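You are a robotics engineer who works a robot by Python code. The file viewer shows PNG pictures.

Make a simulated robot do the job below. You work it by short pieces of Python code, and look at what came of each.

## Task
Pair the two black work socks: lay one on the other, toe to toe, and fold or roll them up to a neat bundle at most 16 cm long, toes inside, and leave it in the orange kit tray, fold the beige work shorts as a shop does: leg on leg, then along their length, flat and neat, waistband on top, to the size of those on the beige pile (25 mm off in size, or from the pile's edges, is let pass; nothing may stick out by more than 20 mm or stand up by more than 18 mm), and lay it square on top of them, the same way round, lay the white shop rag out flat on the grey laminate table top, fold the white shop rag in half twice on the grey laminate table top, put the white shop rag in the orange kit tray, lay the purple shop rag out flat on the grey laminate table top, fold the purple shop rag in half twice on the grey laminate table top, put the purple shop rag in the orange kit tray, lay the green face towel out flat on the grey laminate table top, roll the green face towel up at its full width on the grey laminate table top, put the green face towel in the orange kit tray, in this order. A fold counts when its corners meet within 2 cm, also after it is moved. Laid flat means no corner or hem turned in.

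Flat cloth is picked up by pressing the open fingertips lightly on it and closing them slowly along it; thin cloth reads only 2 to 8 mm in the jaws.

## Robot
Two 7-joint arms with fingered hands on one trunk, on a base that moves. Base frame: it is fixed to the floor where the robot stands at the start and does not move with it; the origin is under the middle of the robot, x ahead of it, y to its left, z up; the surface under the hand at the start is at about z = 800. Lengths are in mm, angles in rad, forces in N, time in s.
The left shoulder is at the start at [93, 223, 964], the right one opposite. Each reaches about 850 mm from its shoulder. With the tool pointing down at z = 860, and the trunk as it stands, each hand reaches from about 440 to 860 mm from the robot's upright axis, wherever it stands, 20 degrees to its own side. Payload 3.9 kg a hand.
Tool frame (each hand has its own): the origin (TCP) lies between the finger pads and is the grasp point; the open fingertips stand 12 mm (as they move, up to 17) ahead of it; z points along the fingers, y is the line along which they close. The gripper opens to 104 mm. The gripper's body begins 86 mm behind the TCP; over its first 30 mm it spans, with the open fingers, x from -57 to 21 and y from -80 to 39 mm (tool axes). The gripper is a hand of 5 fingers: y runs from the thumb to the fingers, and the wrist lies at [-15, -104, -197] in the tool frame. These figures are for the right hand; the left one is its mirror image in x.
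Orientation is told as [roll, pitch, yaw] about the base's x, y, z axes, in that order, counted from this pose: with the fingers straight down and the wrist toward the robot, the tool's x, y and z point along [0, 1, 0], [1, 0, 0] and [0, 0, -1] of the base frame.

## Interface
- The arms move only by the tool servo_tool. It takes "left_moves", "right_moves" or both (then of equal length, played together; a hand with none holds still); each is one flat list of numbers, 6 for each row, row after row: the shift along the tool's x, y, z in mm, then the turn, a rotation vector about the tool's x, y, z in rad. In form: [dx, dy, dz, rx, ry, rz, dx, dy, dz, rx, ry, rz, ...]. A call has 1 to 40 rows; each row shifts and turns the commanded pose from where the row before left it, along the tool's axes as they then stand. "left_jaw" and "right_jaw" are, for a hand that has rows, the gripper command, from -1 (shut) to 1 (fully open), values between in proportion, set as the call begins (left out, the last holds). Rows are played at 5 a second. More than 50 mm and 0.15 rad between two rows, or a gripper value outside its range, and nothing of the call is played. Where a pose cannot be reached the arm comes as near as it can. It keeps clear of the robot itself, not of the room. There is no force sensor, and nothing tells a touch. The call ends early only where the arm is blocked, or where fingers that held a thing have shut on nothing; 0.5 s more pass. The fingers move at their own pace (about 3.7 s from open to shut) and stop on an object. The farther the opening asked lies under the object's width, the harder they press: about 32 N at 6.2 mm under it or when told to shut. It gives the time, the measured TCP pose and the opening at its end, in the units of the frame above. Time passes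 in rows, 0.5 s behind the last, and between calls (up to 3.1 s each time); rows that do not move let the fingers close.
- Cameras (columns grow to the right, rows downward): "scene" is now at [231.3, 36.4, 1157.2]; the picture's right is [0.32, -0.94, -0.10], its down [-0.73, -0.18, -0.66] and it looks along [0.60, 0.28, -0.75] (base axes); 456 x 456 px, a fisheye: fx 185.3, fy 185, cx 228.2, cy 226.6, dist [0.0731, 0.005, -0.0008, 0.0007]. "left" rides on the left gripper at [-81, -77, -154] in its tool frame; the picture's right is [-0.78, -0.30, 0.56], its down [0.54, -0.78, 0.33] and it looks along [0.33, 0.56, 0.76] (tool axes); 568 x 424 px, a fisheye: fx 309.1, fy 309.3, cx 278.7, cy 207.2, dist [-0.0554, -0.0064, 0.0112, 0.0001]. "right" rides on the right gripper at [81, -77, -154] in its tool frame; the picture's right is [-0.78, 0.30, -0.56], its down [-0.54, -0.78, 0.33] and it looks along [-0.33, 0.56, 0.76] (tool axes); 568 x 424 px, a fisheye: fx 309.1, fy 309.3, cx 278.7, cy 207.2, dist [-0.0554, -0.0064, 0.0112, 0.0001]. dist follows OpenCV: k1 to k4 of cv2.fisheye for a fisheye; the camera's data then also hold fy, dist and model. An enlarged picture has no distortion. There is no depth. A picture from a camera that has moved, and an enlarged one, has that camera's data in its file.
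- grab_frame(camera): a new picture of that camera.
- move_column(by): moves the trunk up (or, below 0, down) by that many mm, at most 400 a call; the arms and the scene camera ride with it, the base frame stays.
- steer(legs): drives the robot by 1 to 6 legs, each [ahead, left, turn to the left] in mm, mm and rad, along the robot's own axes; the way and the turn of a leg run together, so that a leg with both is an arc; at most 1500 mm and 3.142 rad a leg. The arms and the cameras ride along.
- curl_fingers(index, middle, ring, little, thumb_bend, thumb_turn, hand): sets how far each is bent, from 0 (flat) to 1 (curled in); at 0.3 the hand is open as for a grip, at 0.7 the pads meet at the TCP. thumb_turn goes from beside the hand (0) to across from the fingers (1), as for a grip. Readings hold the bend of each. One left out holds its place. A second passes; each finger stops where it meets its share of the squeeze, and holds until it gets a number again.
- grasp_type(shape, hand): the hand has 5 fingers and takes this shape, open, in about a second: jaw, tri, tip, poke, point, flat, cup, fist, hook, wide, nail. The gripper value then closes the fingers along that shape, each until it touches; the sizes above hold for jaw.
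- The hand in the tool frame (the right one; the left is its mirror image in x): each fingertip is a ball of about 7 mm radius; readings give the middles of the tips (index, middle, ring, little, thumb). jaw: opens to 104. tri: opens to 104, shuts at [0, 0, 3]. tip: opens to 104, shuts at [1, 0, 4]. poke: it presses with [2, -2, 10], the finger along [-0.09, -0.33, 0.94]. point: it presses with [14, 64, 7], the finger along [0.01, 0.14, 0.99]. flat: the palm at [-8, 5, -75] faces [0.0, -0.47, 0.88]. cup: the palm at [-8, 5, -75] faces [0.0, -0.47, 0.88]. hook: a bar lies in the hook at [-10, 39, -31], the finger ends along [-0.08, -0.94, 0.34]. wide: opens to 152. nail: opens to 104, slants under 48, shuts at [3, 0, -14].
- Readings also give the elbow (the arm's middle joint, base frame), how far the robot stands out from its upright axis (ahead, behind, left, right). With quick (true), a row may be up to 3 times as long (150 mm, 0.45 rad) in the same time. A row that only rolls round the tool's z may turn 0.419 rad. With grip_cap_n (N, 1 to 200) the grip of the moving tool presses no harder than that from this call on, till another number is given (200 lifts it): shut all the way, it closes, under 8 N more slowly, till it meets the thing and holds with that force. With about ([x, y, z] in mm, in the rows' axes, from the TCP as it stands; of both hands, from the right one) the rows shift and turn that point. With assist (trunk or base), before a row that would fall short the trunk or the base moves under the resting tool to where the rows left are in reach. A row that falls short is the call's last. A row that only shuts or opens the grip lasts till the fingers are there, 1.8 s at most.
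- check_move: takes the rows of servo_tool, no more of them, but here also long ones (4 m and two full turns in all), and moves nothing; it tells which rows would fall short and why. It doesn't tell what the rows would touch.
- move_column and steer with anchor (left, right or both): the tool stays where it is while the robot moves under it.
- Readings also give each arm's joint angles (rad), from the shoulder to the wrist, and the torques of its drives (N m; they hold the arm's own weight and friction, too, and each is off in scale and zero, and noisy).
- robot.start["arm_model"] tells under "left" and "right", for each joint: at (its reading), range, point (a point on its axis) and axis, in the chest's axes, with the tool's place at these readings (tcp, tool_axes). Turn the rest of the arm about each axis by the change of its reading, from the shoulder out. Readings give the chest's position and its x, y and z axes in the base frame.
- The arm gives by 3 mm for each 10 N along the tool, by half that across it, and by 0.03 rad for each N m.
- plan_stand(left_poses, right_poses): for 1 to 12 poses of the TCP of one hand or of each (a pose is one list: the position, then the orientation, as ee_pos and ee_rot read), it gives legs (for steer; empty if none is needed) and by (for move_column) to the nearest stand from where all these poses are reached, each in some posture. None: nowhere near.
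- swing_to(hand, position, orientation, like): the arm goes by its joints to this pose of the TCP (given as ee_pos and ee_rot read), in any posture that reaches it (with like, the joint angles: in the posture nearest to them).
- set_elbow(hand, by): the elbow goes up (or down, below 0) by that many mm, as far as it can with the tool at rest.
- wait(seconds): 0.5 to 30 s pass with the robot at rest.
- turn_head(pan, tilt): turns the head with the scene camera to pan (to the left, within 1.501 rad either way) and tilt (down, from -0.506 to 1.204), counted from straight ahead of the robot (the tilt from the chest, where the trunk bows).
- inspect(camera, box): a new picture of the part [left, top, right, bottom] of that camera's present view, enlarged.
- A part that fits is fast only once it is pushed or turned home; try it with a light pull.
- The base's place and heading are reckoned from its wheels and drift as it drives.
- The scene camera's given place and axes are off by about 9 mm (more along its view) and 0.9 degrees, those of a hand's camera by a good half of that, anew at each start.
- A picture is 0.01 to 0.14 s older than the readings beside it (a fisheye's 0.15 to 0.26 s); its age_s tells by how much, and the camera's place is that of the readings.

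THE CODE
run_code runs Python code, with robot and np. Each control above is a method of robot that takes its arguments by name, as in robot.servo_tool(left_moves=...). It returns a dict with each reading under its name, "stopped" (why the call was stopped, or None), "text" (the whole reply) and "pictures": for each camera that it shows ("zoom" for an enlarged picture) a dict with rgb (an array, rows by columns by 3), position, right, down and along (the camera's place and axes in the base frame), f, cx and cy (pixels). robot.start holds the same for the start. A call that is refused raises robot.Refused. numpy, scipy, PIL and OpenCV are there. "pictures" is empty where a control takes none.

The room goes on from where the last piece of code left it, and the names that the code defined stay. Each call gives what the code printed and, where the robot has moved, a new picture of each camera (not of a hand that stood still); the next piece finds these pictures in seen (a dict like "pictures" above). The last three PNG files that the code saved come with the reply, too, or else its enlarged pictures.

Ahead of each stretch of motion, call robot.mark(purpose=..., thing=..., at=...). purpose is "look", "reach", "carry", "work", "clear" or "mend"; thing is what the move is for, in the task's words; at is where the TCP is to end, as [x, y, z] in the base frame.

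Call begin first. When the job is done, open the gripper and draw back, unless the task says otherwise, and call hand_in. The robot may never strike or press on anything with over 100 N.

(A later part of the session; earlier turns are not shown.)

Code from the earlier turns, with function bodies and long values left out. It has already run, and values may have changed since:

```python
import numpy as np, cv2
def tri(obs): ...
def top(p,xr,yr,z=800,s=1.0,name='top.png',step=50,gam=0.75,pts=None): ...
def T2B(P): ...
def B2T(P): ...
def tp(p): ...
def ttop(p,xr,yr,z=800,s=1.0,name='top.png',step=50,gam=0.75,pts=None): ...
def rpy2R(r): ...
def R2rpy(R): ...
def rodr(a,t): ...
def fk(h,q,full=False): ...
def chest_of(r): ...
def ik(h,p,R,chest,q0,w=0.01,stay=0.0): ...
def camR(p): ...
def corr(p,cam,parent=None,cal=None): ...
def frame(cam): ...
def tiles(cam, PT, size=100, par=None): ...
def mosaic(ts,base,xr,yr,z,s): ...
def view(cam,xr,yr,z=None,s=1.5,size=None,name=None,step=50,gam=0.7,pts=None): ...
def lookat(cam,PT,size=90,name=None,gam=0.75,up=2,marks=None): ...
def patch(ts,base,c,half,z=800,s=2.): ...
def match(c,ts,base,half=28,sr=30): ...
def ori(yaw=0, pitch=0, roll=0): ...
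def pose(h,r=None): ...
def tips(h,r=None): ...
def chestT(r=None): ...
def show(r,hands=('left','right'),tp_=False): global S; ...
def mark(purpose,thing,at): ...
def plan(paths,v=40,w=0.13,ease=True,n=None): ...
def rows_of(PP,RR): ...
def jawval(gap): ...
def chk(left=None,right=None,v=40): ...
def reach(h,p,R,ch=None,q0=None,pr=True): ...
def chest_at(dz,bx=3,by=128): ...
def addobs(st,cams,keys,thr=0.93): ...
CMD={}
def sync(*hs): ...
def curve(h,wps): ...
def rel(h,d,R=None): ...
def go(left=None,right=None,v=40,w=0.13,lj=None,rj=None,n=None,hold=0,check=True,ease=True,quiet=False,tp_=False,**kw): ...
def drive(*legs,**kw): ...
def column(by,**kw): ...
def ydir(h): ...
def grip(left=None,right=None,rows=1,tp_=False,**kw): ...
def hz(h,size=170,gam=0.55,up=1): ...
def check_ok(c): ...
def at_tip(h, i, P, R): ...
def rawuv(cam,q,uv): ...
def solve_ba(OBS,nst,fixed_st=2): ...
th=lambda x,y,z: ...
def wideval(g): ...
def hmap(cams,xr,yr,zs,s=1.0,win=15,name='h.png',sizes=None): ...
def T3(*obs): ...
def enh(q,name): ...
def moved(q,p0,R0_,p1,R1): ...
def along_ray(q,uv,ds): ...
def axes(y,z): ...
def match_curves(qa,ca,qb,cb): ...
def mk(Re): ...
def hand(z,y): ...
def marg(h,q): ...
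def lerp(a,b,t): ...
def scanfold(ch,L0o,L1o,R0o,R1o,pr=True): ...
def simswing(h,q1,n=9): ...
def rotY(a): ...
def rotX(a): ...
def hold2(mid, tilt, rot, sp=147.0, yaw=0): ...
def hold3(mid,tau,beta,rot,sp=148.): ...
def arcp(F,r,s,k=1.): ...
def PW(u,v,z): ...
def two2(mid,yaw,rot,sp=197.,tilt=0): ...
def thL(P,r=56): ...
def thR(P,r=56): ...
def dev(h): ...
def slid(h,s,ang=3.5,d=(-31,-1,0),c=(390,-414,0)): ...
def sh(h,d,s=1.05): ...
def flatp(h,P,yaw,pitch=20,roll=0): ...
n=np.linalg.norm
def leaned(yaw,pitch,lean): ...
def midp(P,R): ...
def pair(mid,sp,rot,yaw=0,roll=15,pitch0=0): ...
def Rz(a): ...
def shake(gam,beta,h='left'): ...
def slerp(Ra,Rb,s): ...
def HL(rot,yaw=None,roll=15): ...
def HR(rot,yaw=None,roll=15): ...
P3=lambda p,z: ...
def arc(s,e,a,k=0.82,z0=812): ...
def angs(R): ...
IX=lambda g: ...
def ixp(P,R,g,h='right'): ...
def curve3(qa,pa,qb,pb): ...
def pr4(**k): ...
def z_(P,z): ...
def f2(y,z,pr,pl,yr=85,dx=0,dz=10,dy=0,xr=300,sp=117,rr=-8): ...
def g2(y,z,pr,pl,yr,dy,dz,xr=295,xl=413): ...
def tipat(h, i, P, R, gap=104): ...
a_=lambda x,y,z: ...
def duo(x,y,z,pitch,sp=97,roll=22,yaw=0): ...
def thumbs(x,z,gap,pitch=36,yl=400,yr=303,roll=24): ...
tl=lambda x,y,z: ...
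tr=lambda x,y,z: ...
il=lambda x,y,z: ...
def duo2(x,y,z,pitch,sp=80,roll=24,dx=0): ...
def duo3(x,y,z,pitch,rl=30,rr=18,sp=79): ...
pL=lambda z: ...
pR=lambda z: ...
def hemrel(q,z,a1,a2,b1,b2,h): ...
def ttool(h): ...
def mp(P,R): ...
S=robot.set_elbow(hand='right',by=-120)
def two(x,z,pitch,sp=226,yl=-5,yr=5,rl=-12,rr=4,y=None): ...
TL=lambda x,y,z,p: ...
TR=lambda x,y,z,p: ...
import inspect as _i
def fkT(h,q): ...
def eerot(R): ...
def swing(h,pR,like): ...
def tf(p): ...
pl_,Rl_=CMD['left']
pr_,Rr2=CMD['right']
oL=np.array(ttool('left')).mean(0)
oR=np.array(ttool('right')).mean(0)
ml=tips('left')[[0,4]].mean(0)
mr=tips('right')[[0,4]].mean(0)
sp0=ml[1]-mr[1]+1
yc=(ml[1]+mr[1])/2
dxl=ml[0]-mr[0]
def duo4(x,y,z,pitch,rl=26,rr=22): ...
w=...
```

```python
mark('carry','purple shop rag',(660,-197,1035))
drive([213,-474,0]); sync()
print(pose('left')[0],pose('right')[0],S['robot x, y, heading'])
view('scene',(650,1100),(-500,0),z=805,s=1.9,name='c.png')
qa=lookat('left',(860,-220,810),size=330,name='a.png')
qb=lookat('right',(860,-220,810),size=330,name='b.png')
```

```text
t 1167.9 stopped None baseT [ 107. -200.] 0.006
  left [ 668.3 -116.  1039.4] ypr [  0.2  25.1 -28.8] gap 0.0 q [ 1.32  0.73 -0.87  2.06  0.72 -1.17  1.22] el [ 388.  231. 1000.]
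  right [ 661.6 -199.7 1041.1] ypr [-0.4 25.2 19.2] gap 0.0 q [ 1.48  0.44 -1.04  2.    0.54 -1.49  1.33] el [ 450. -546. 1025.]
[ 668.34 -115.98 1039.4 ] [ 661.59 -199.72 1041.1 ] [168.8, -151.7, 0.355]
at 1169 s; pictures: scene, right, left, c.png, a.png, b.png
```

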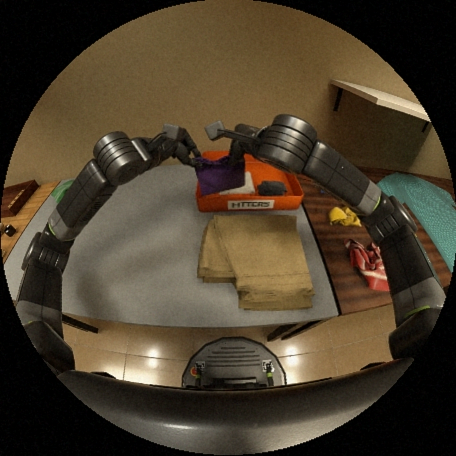

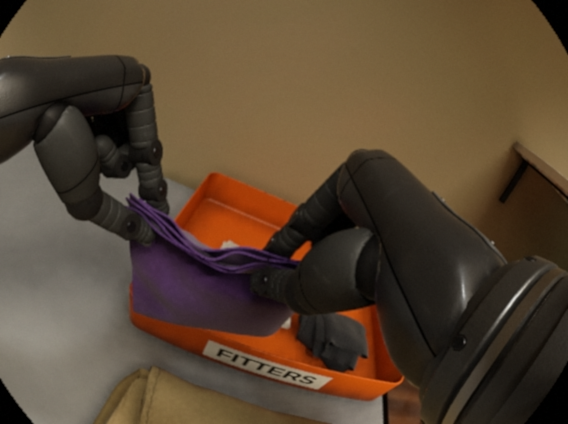

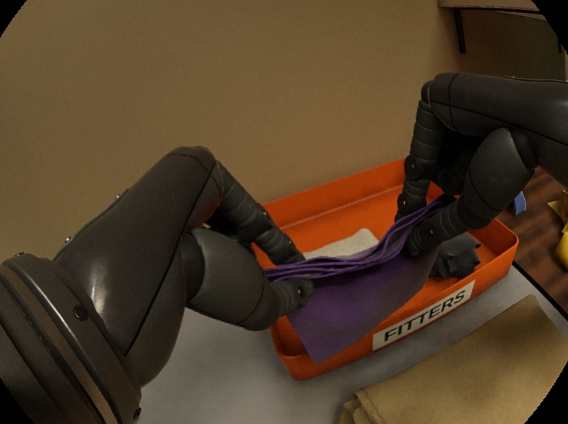

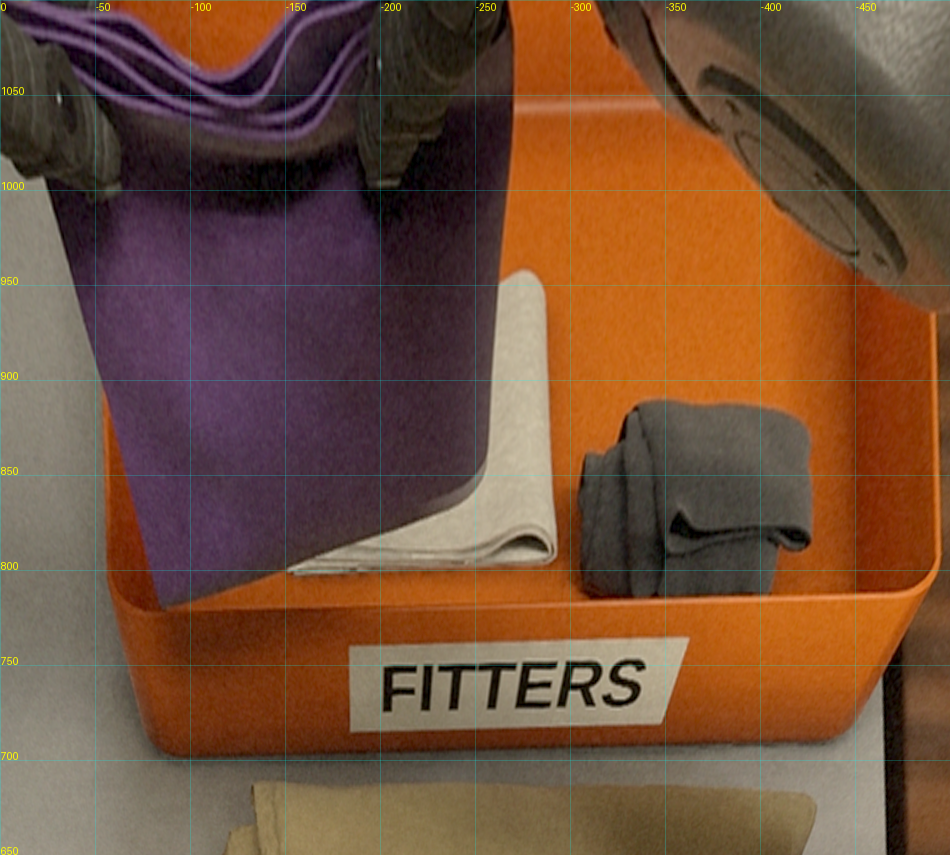

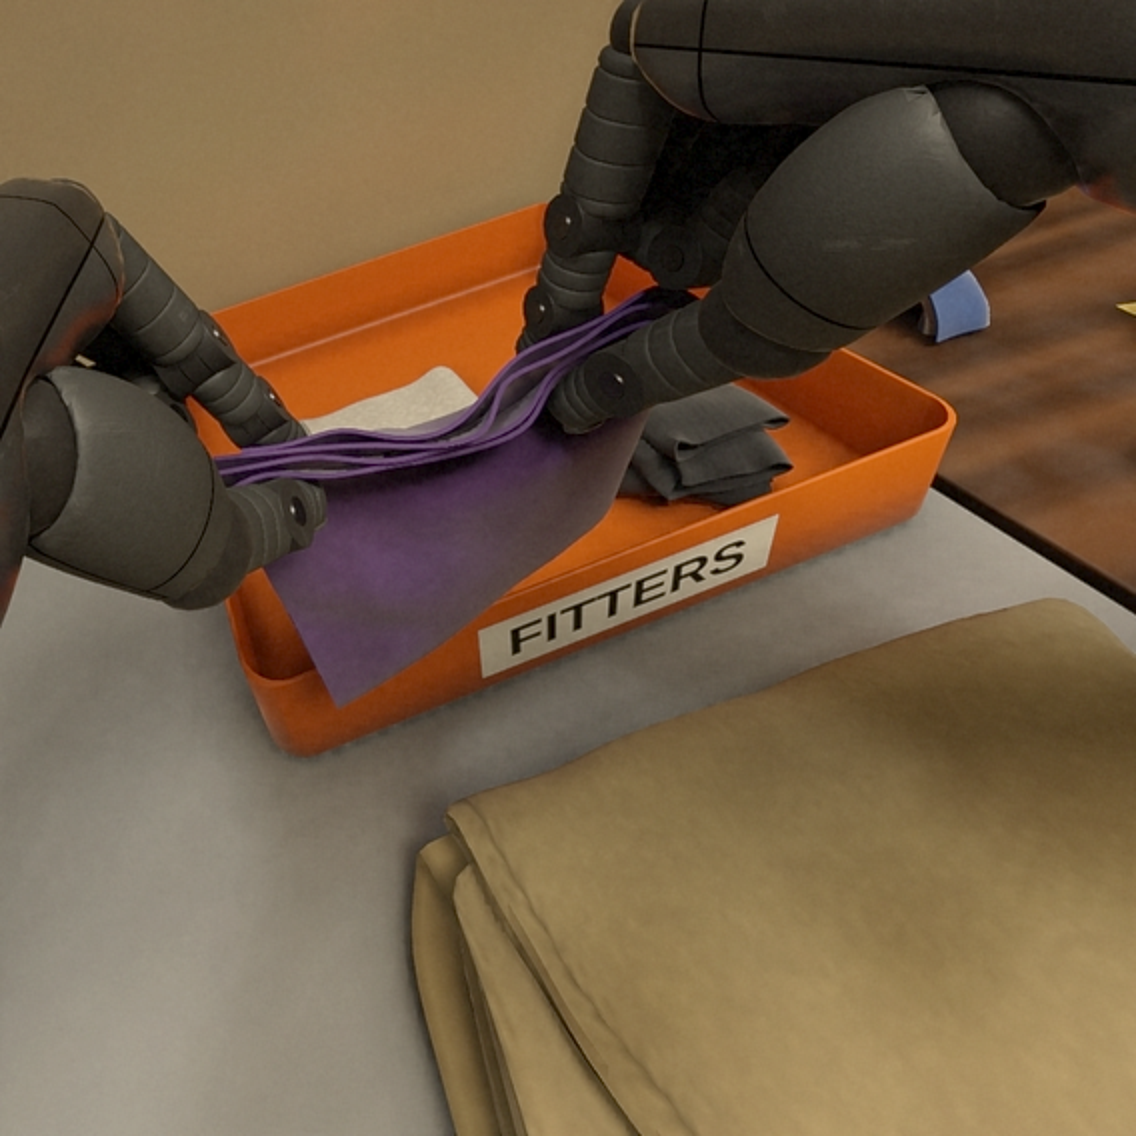

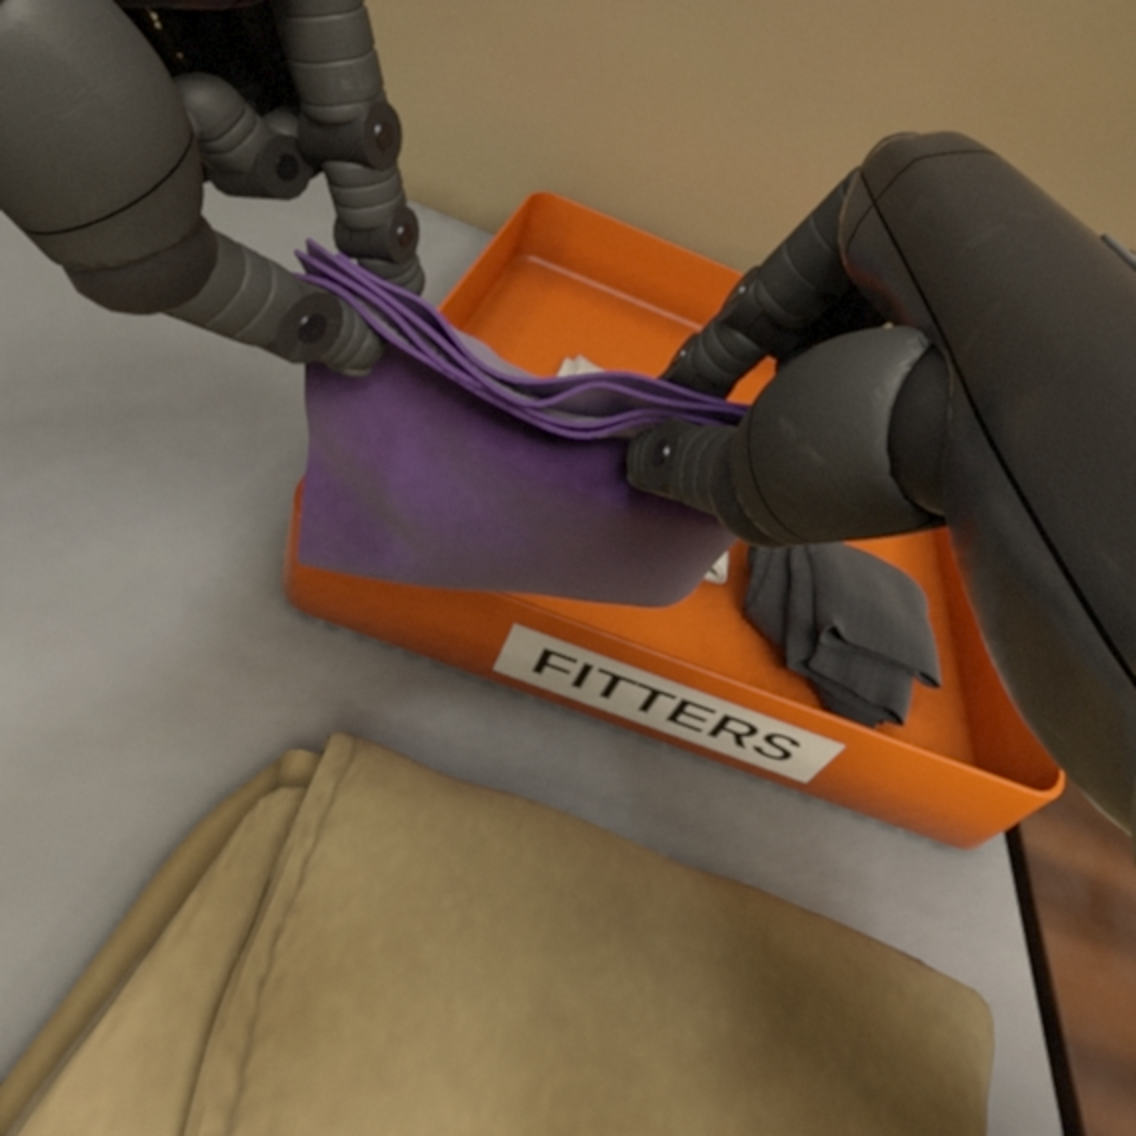

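```python
print(T3((qa,(338,707)),(qb,(299,565))),T3((qa,(603,520)),(qb,(680,603))))
print(tips('left')[[0,4]].mean(0),tips('right')[[0,4]].mean(0))
Y=-215
w1=[duo4(760,Y+25,1034,30,30,18),duo4(870,Y+3,1012,37,29,19),duo4(930,Y,970,42,26,22)]
w2=[duo4(926,Y,936,39),duo4(903,Y,904,32),duo4(872,Y,872,24),duo4(840,Y,846,17),duo4(816,Y,831,16)]
print(chk(left=[x[0] for x in w1+w2],right=[x[1] for x in w1+w2])['text'][:300])
```

```text
[ 661.2 -109.8  913.7] [1.1 1.1]
[ 697.9 -241.8  914.4] [1.6 1.6]
[ 661.21 -109.85  913.73] [ 697.94 -241.85  914.43]
[ 660.09 -118.41 1034.28] [ 658.79 -197.86 1035.45]
every row is in reach
left fingertips at the last pose, as now bent (base frame): [[834.0, 116.0, 834.0], [808.0, 143.0, 880.0], [799.0, 160.0, 878.0], [795.0, 171.0, 877.0], [819.0, 112.0, 828.0]]
right fingertips at the last pose, as now bent (base frame): [[860.0, 44.0, 834.0], [853.0, 6.0, 886.0
at 1169 s; pictures: scene
```

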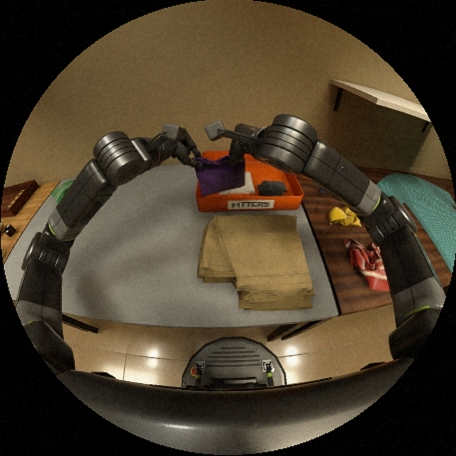

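```python
w1=[duo4(760,Y+25,1034,30,30,18),duo4(872,Y+3,1012,37,29,19),duo4(934,Y+2,962,42,26,22)]
mark('carry','purple shop rag',(934,-253,966))
go(left=[x[0] for x in w1],right=[x[1] for x in w1],n=14,hold=3)
view('scene',(700,1100),(-450,-50),z=808,s=2.1,name='c.png')
qa=lookat('left',(920,-220,850),size=240,name='a.png')
qb=lookat('right',(920,-220,850),size=240,name='b.png')
```

```text
t 1173.1 stopped None baseT [ 107. -200.] 0.006
  left [ 939.3 -171.4  969.4] ypr [ -0.1  42.  -25.8] gap 0.0 q [ 1.44  0.12 -1.02  0.7   0.6  -0.26  0.74] el [ 467.   48. 1007.]
  right [ 935.4 -254.7  969.2] ypr [-0.  41.9 22.1] gap 0.0 q [ 1.43  0.22 -1.06  0.84  0.43 -0.35  0.93] el [ 465. -477. 1004.]
at 1174 s; pictures: scene, right, left, c.png, a.png, b.png
```

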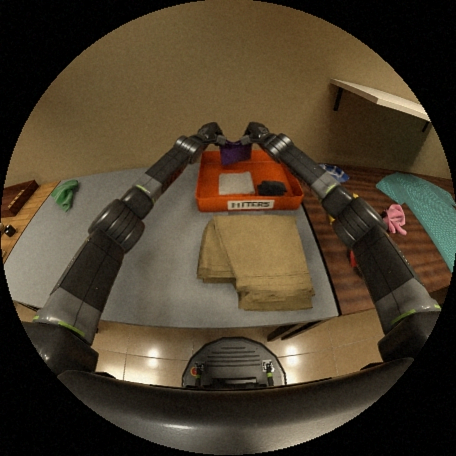

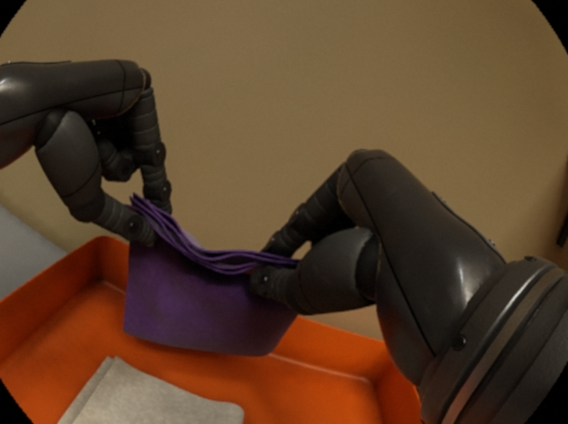

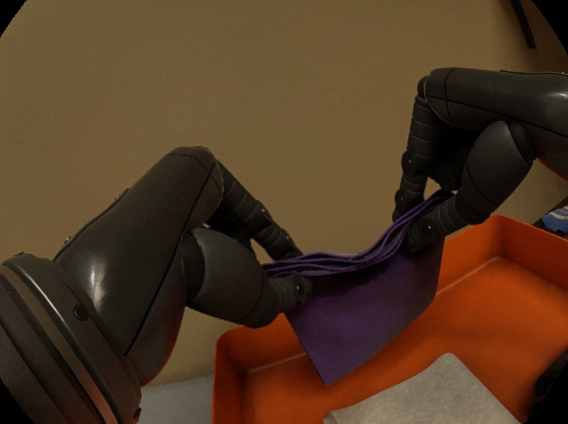

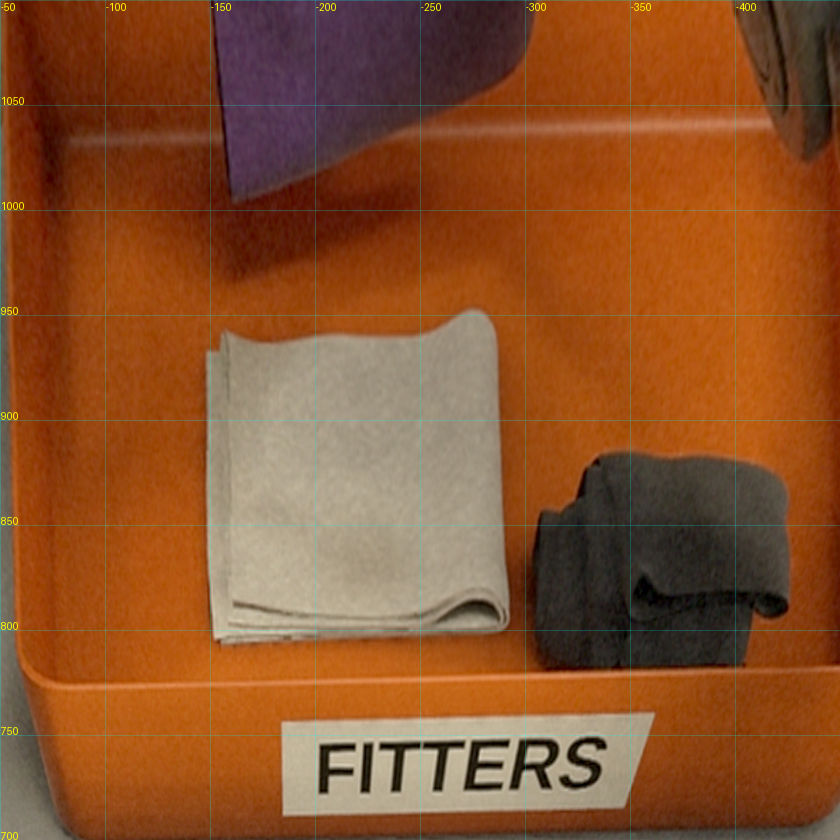

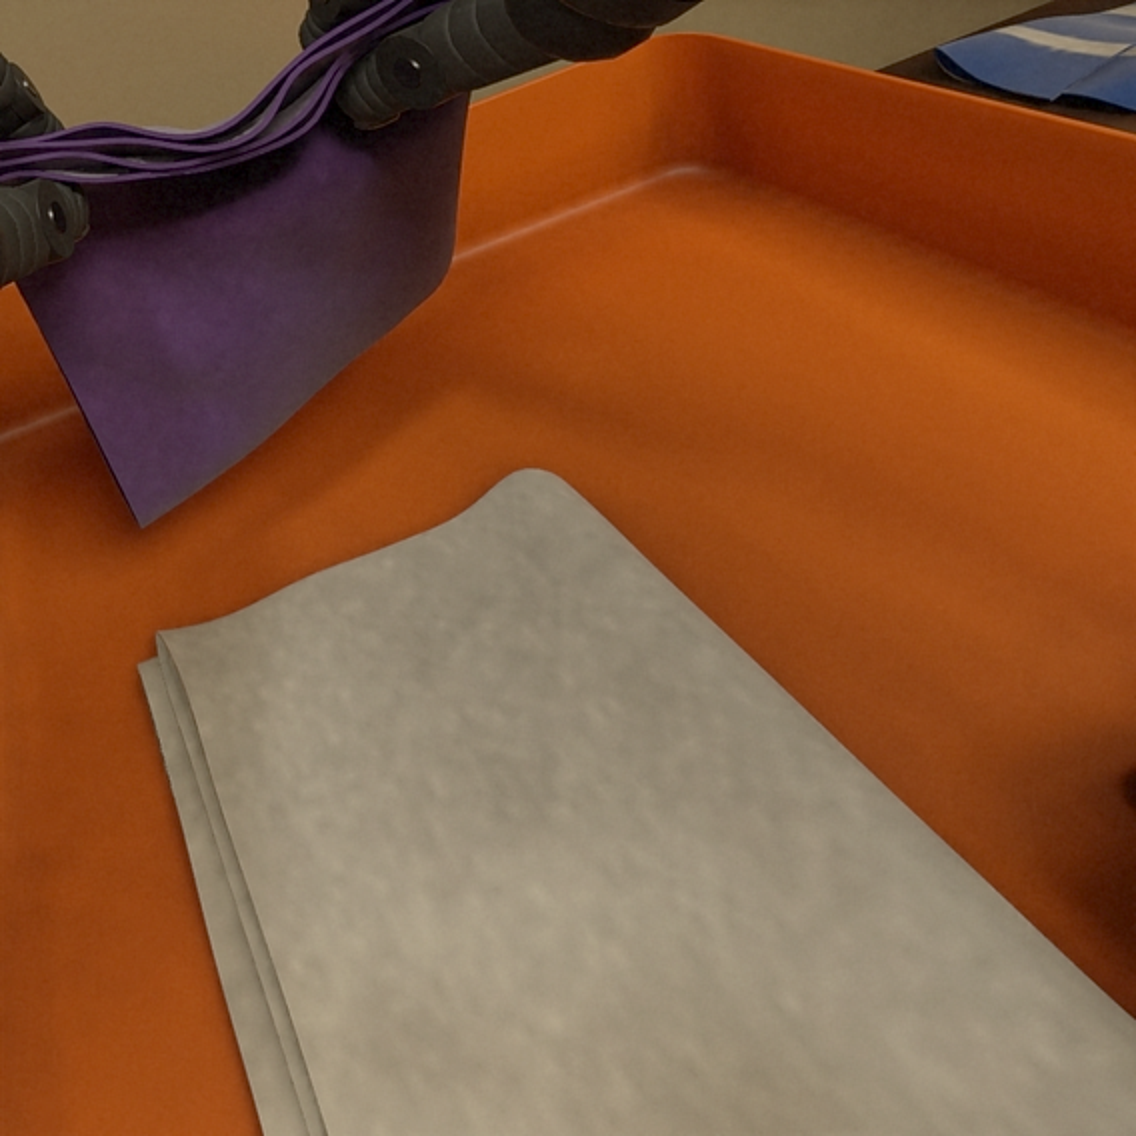

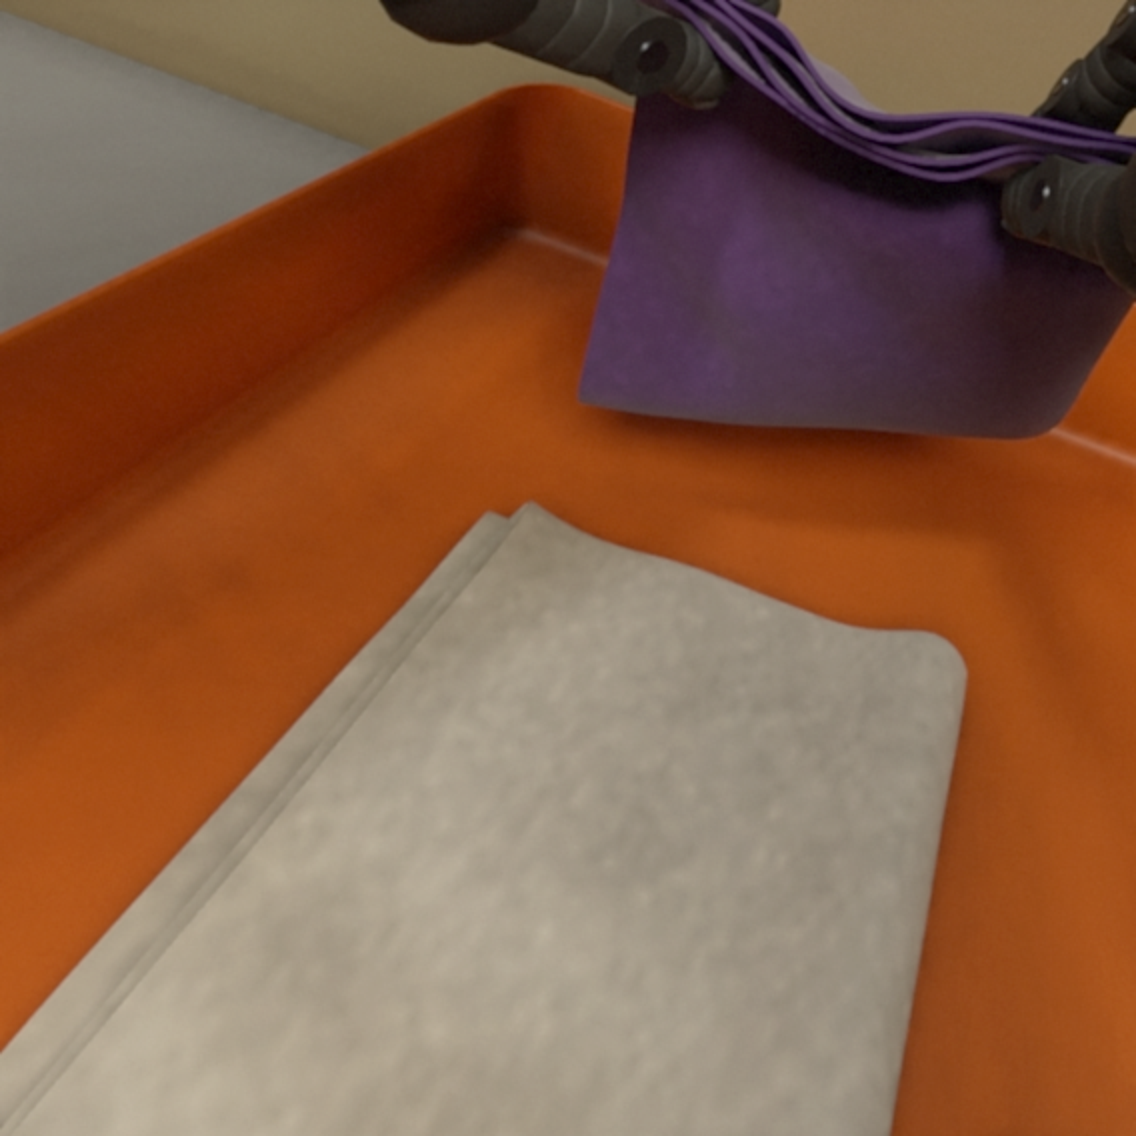

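```python
print(T3((qa,(142,526)),(qb,(579,402))),T3((qa,(445,285)),(qb,(1050,430))))
print('white',T3((qa,(138,663)),(qb,(487,512))),T3((qa,(157,631)),(qb,(532,501))),T3((qa,(535,468)),(qb,(950,642))))
Y=-212
w2=[duo4(922,Y,940,39),duo4(900,Y,906,32),duo4(871,Y,874,24),duo4(842,Y,848,18),duo4(819,Y,833,16)]
print(chk(left=[x[0] for x in w2],right=[x[1] for x in w2])['text'][:60])
mark('carry','purple shop rag',(820,-253,838))
go(left=[x[0] for x in w2],right=[x[1] for x in w2],n=14,hold=3)
print(tips('left')[[0,4]],tips('right')[[0,4]])
view('scene',(700,1100),(-450,-50),z=815,s=2.1,name='c.png')
qa=lookat('left',(850,-215,820),size=200,name='a.png')
qb=lookat('right',(850,-215,820),size=200,name='b.png')
```

```text
[ 940.8 -163.1  845.9] [0.7 0.7]
[ 989.6 -292.1  845.2] [2.5 2.5]
[ 940.82 -163.14  845.92] [ 989.65 -292.12  845.21]
[ 938.5 -147.8  801. ] [0.5 0.5]
[ 944.5 -156.1  802.1] [0.3 0.3]
[ 941.1 -281.3  812.7] [0.1 0.1]
white [ 938.51 -147.77  801.02] [ 944.51 -156.1   802.13] [ 941.09 -281.29  812.74]
every row is in reach
left fingertips at the last pose, as n
t 1178.1 stopped None baseT [ 107. -200.] 0.006
  left [ 827.1 -170.9  837.4] ypr [  0.1  15.8 -26. ] gap 2.3 q [ 1.24  0.32 -1.08  1.16  0.68 -0.72  0.94] el [435. 110. 951.]
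  right [ 823.2 -253.6  838.5] ypr [-0.1 15.9 22.2] gap 0.0 q [ 1.28  0.4  -1.16  1.24  0.66 -0.75  1.02] el [ 437. -534.  965.]
[[ 828.47 -174.68  835.65]
 [ 812.48 -171.34  829.3 ]] [[ 826.82 -250.32  836.52]
 [ 812.22 -252.68  830.44]]
at 1178 s; pictures: scene, right, left, c.png, a.png, b.png
```

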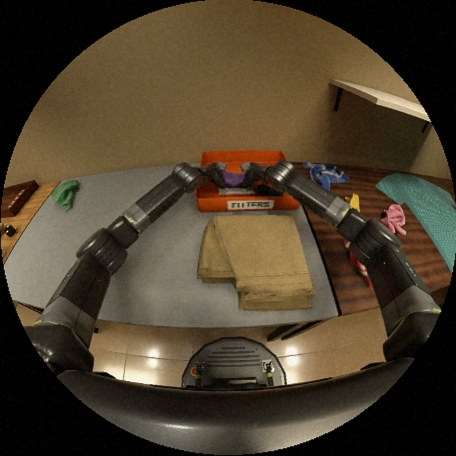

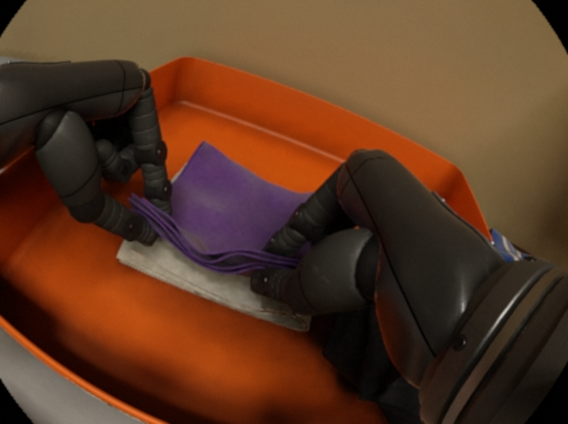

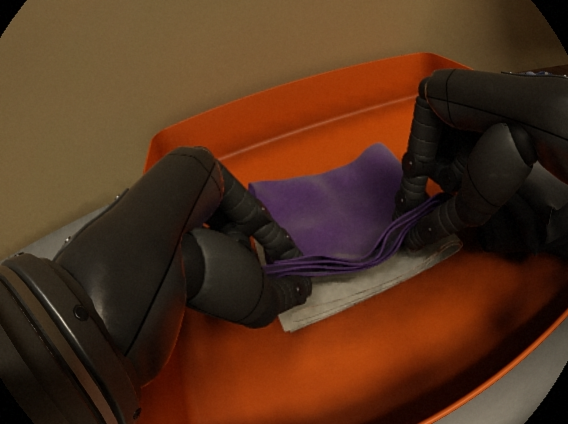

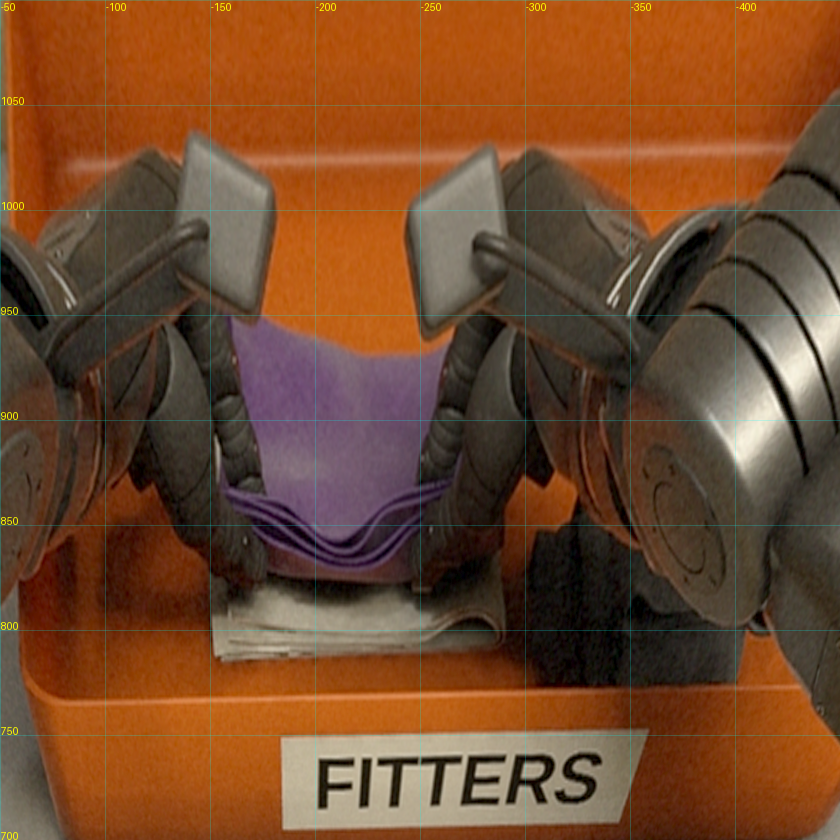

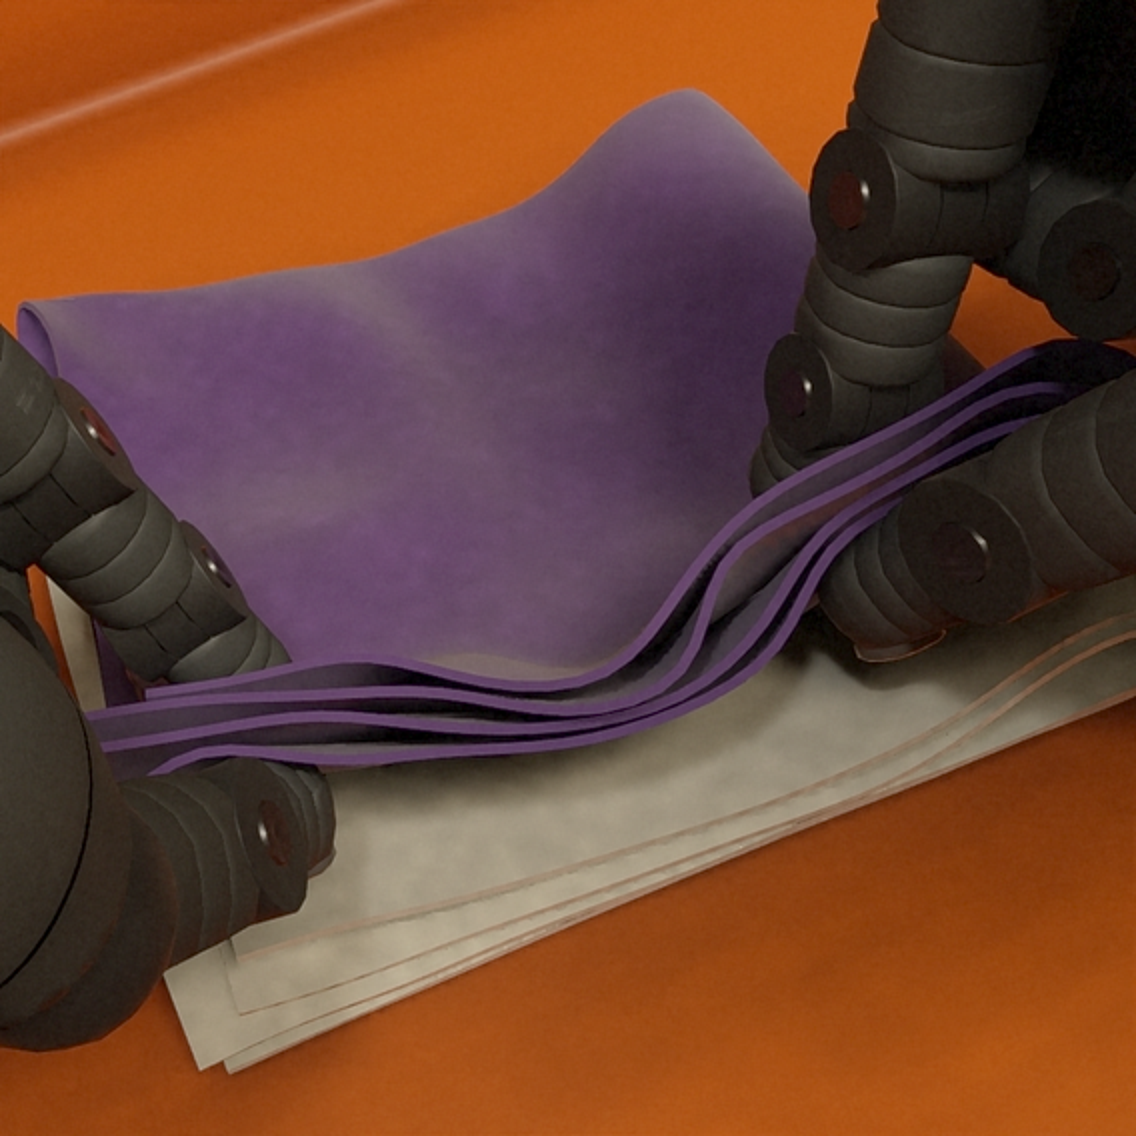

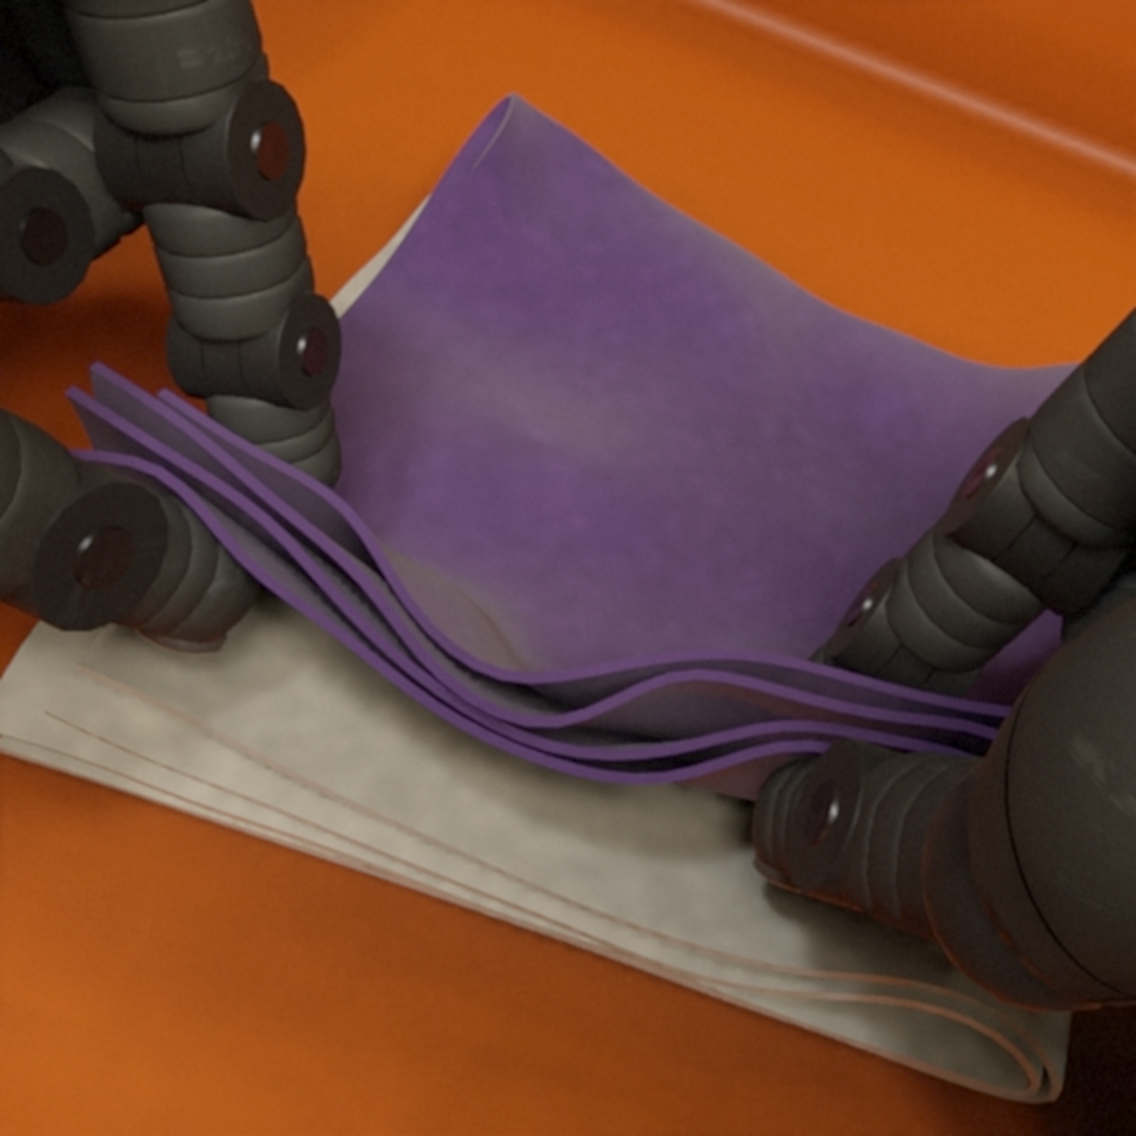

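```python
w=duo4(816,Y,827,16)
go(left=[w[0]],right=[w[1]],n=2,quiet=True)
mark('clear','purple shop rag',(780,-260,900))
w=duo4(812,Y,829,15)
go(left=[w[0]],right=[w[1]],n=4,hold=3,lj=jawval(40),rj=jawval(40),grip_cap_n=200,quiet=True)
qa=lookat('left',(830,-215,820),size=200,name='a.png')
w=[duo4(800,Y,845,14),duo4(790,Y,885,14),duo4(770,Y,930,16)]
go(left=[x[0] for x in w],right=[x[1] for x in w],n=7,hold=4)
view('scene',(700,1100),(-450,-50),z=815,s=2.1,name='c.png')
qa=lookat('left',(850,-210,815),size=200,name='a.png')
qb=lookat('right',(850,-210,815),size=200,name='b.png')
```

```text
t 1182.7 stopped None baseT [ 107. -200.] 0.006
  left [ 778.3 -170.7  935. ] ypr [  0.2  15.9 -26. ] gap 39.0 q [ 1.32  0.42 -1.02  1.5   0.69 -1.    1.06] el [435. 144. 979.]
  right [ 773.8 -253.3  936.2] ypr [-0.3 16.  22.3] gap 42.4 q [ 1.39  0.51 -1.11  1.56  0.71 -1.02  1.11] el [ 435. -566.  999.]
at 1183 s; pictures: scene, right, left, c.png, a.png, b.png
```

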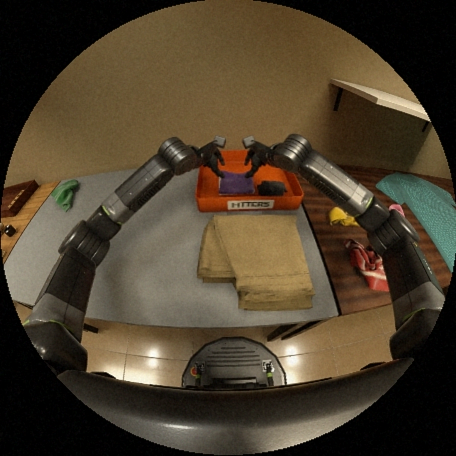

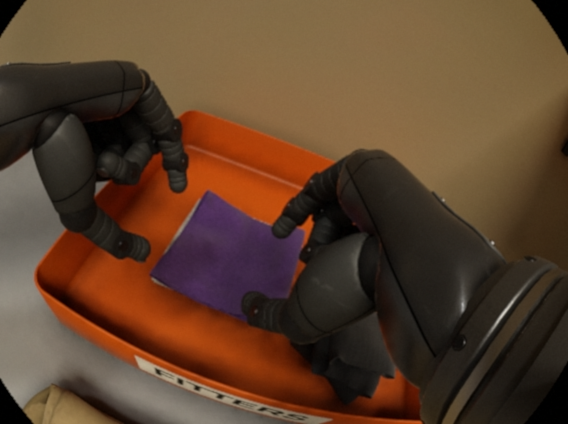

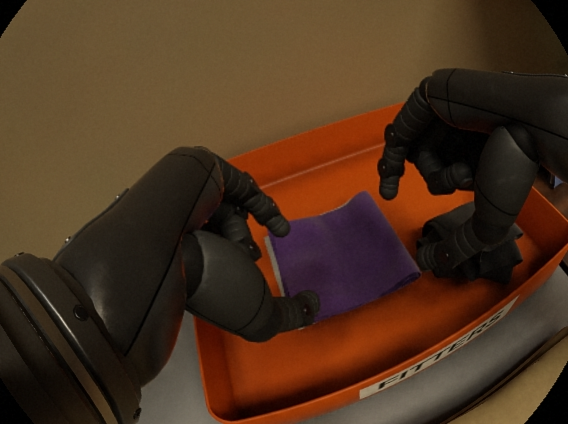

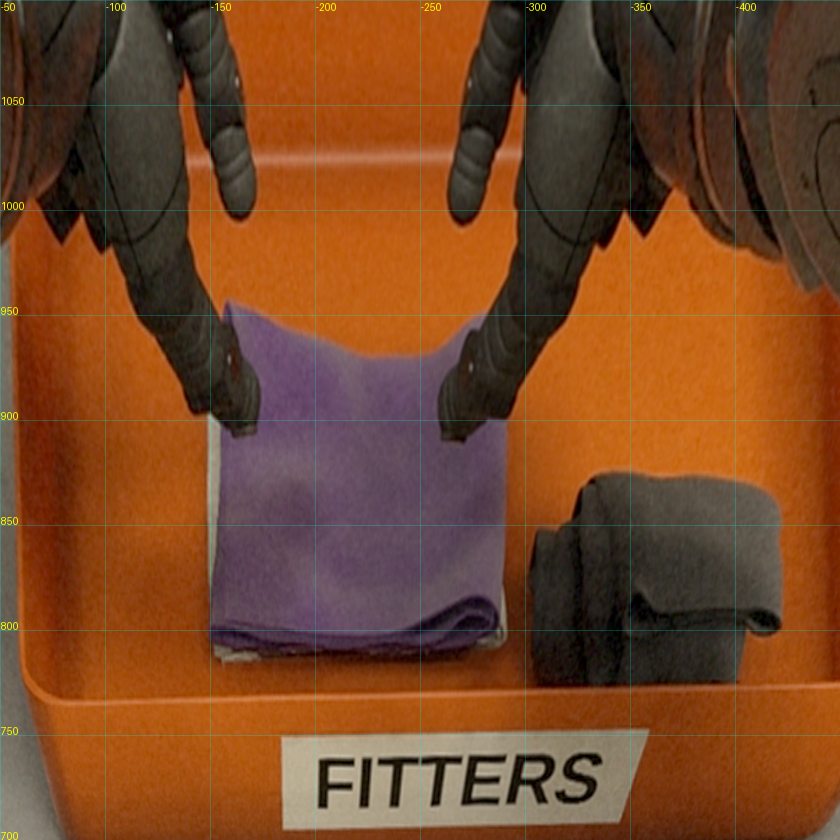

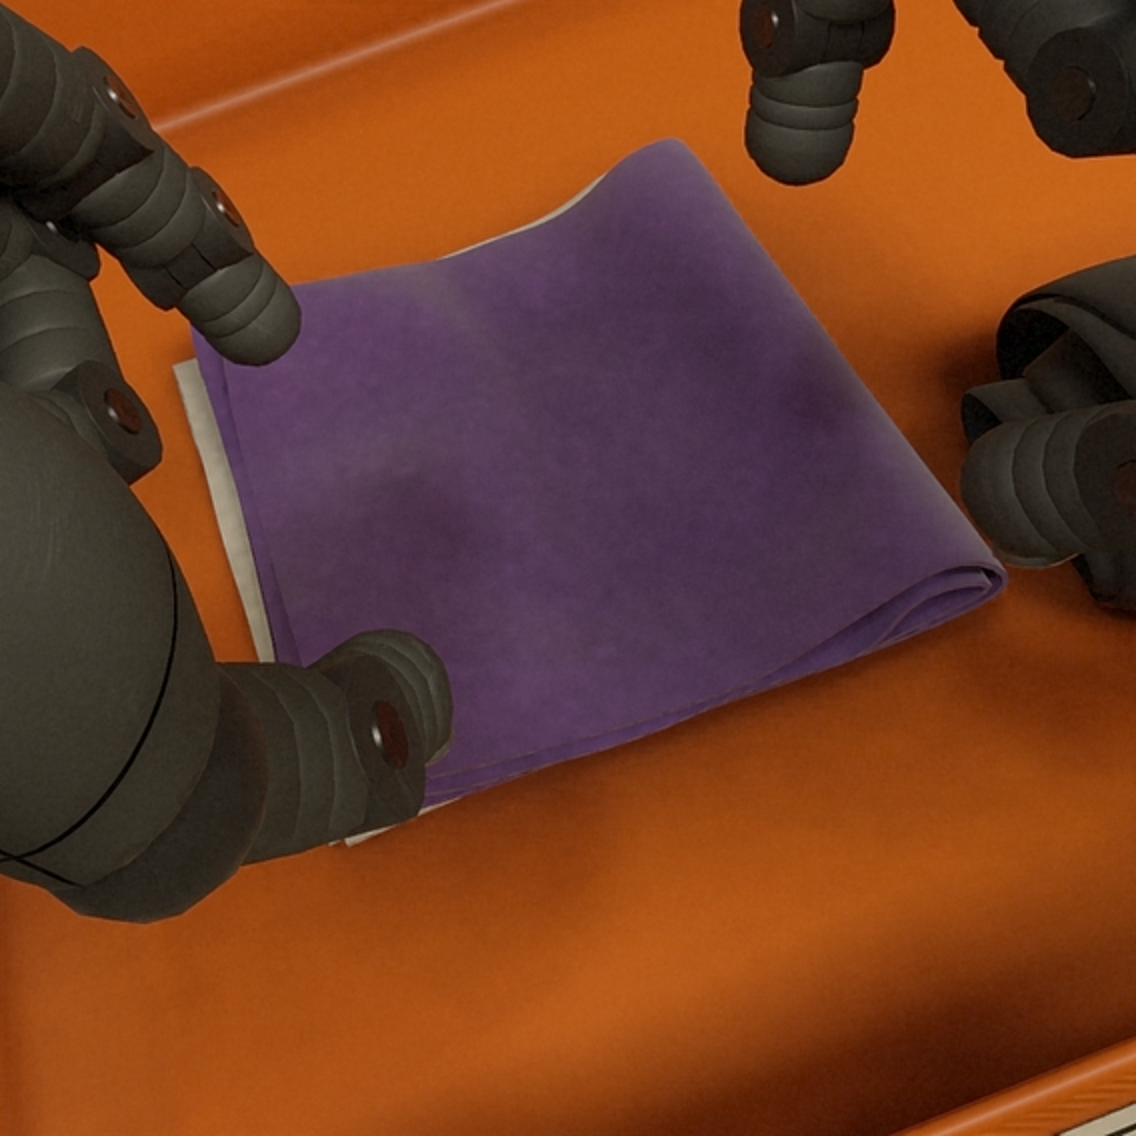

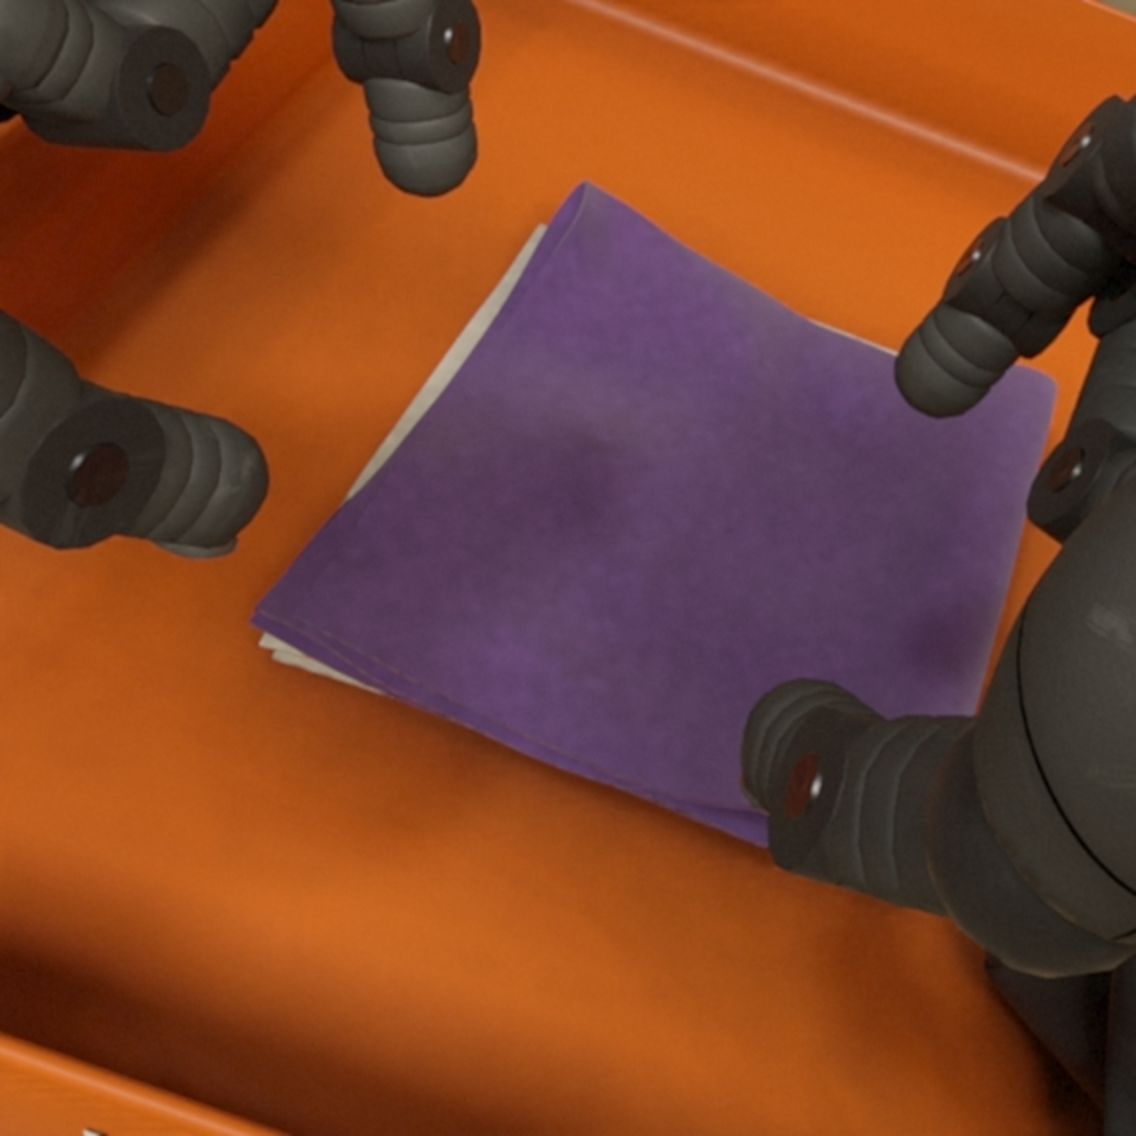

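```python
qb=lookat('right',(805,-155,810),size=40,name='b.png')
qc=lookat('scene',(805,-165,810),size=45,name='c.png')
qa=lookat('scene',(870,670,820),size=220,name='a.png')
```

```text
at 1183 s; pictures: b.png, c.png, a.png
```

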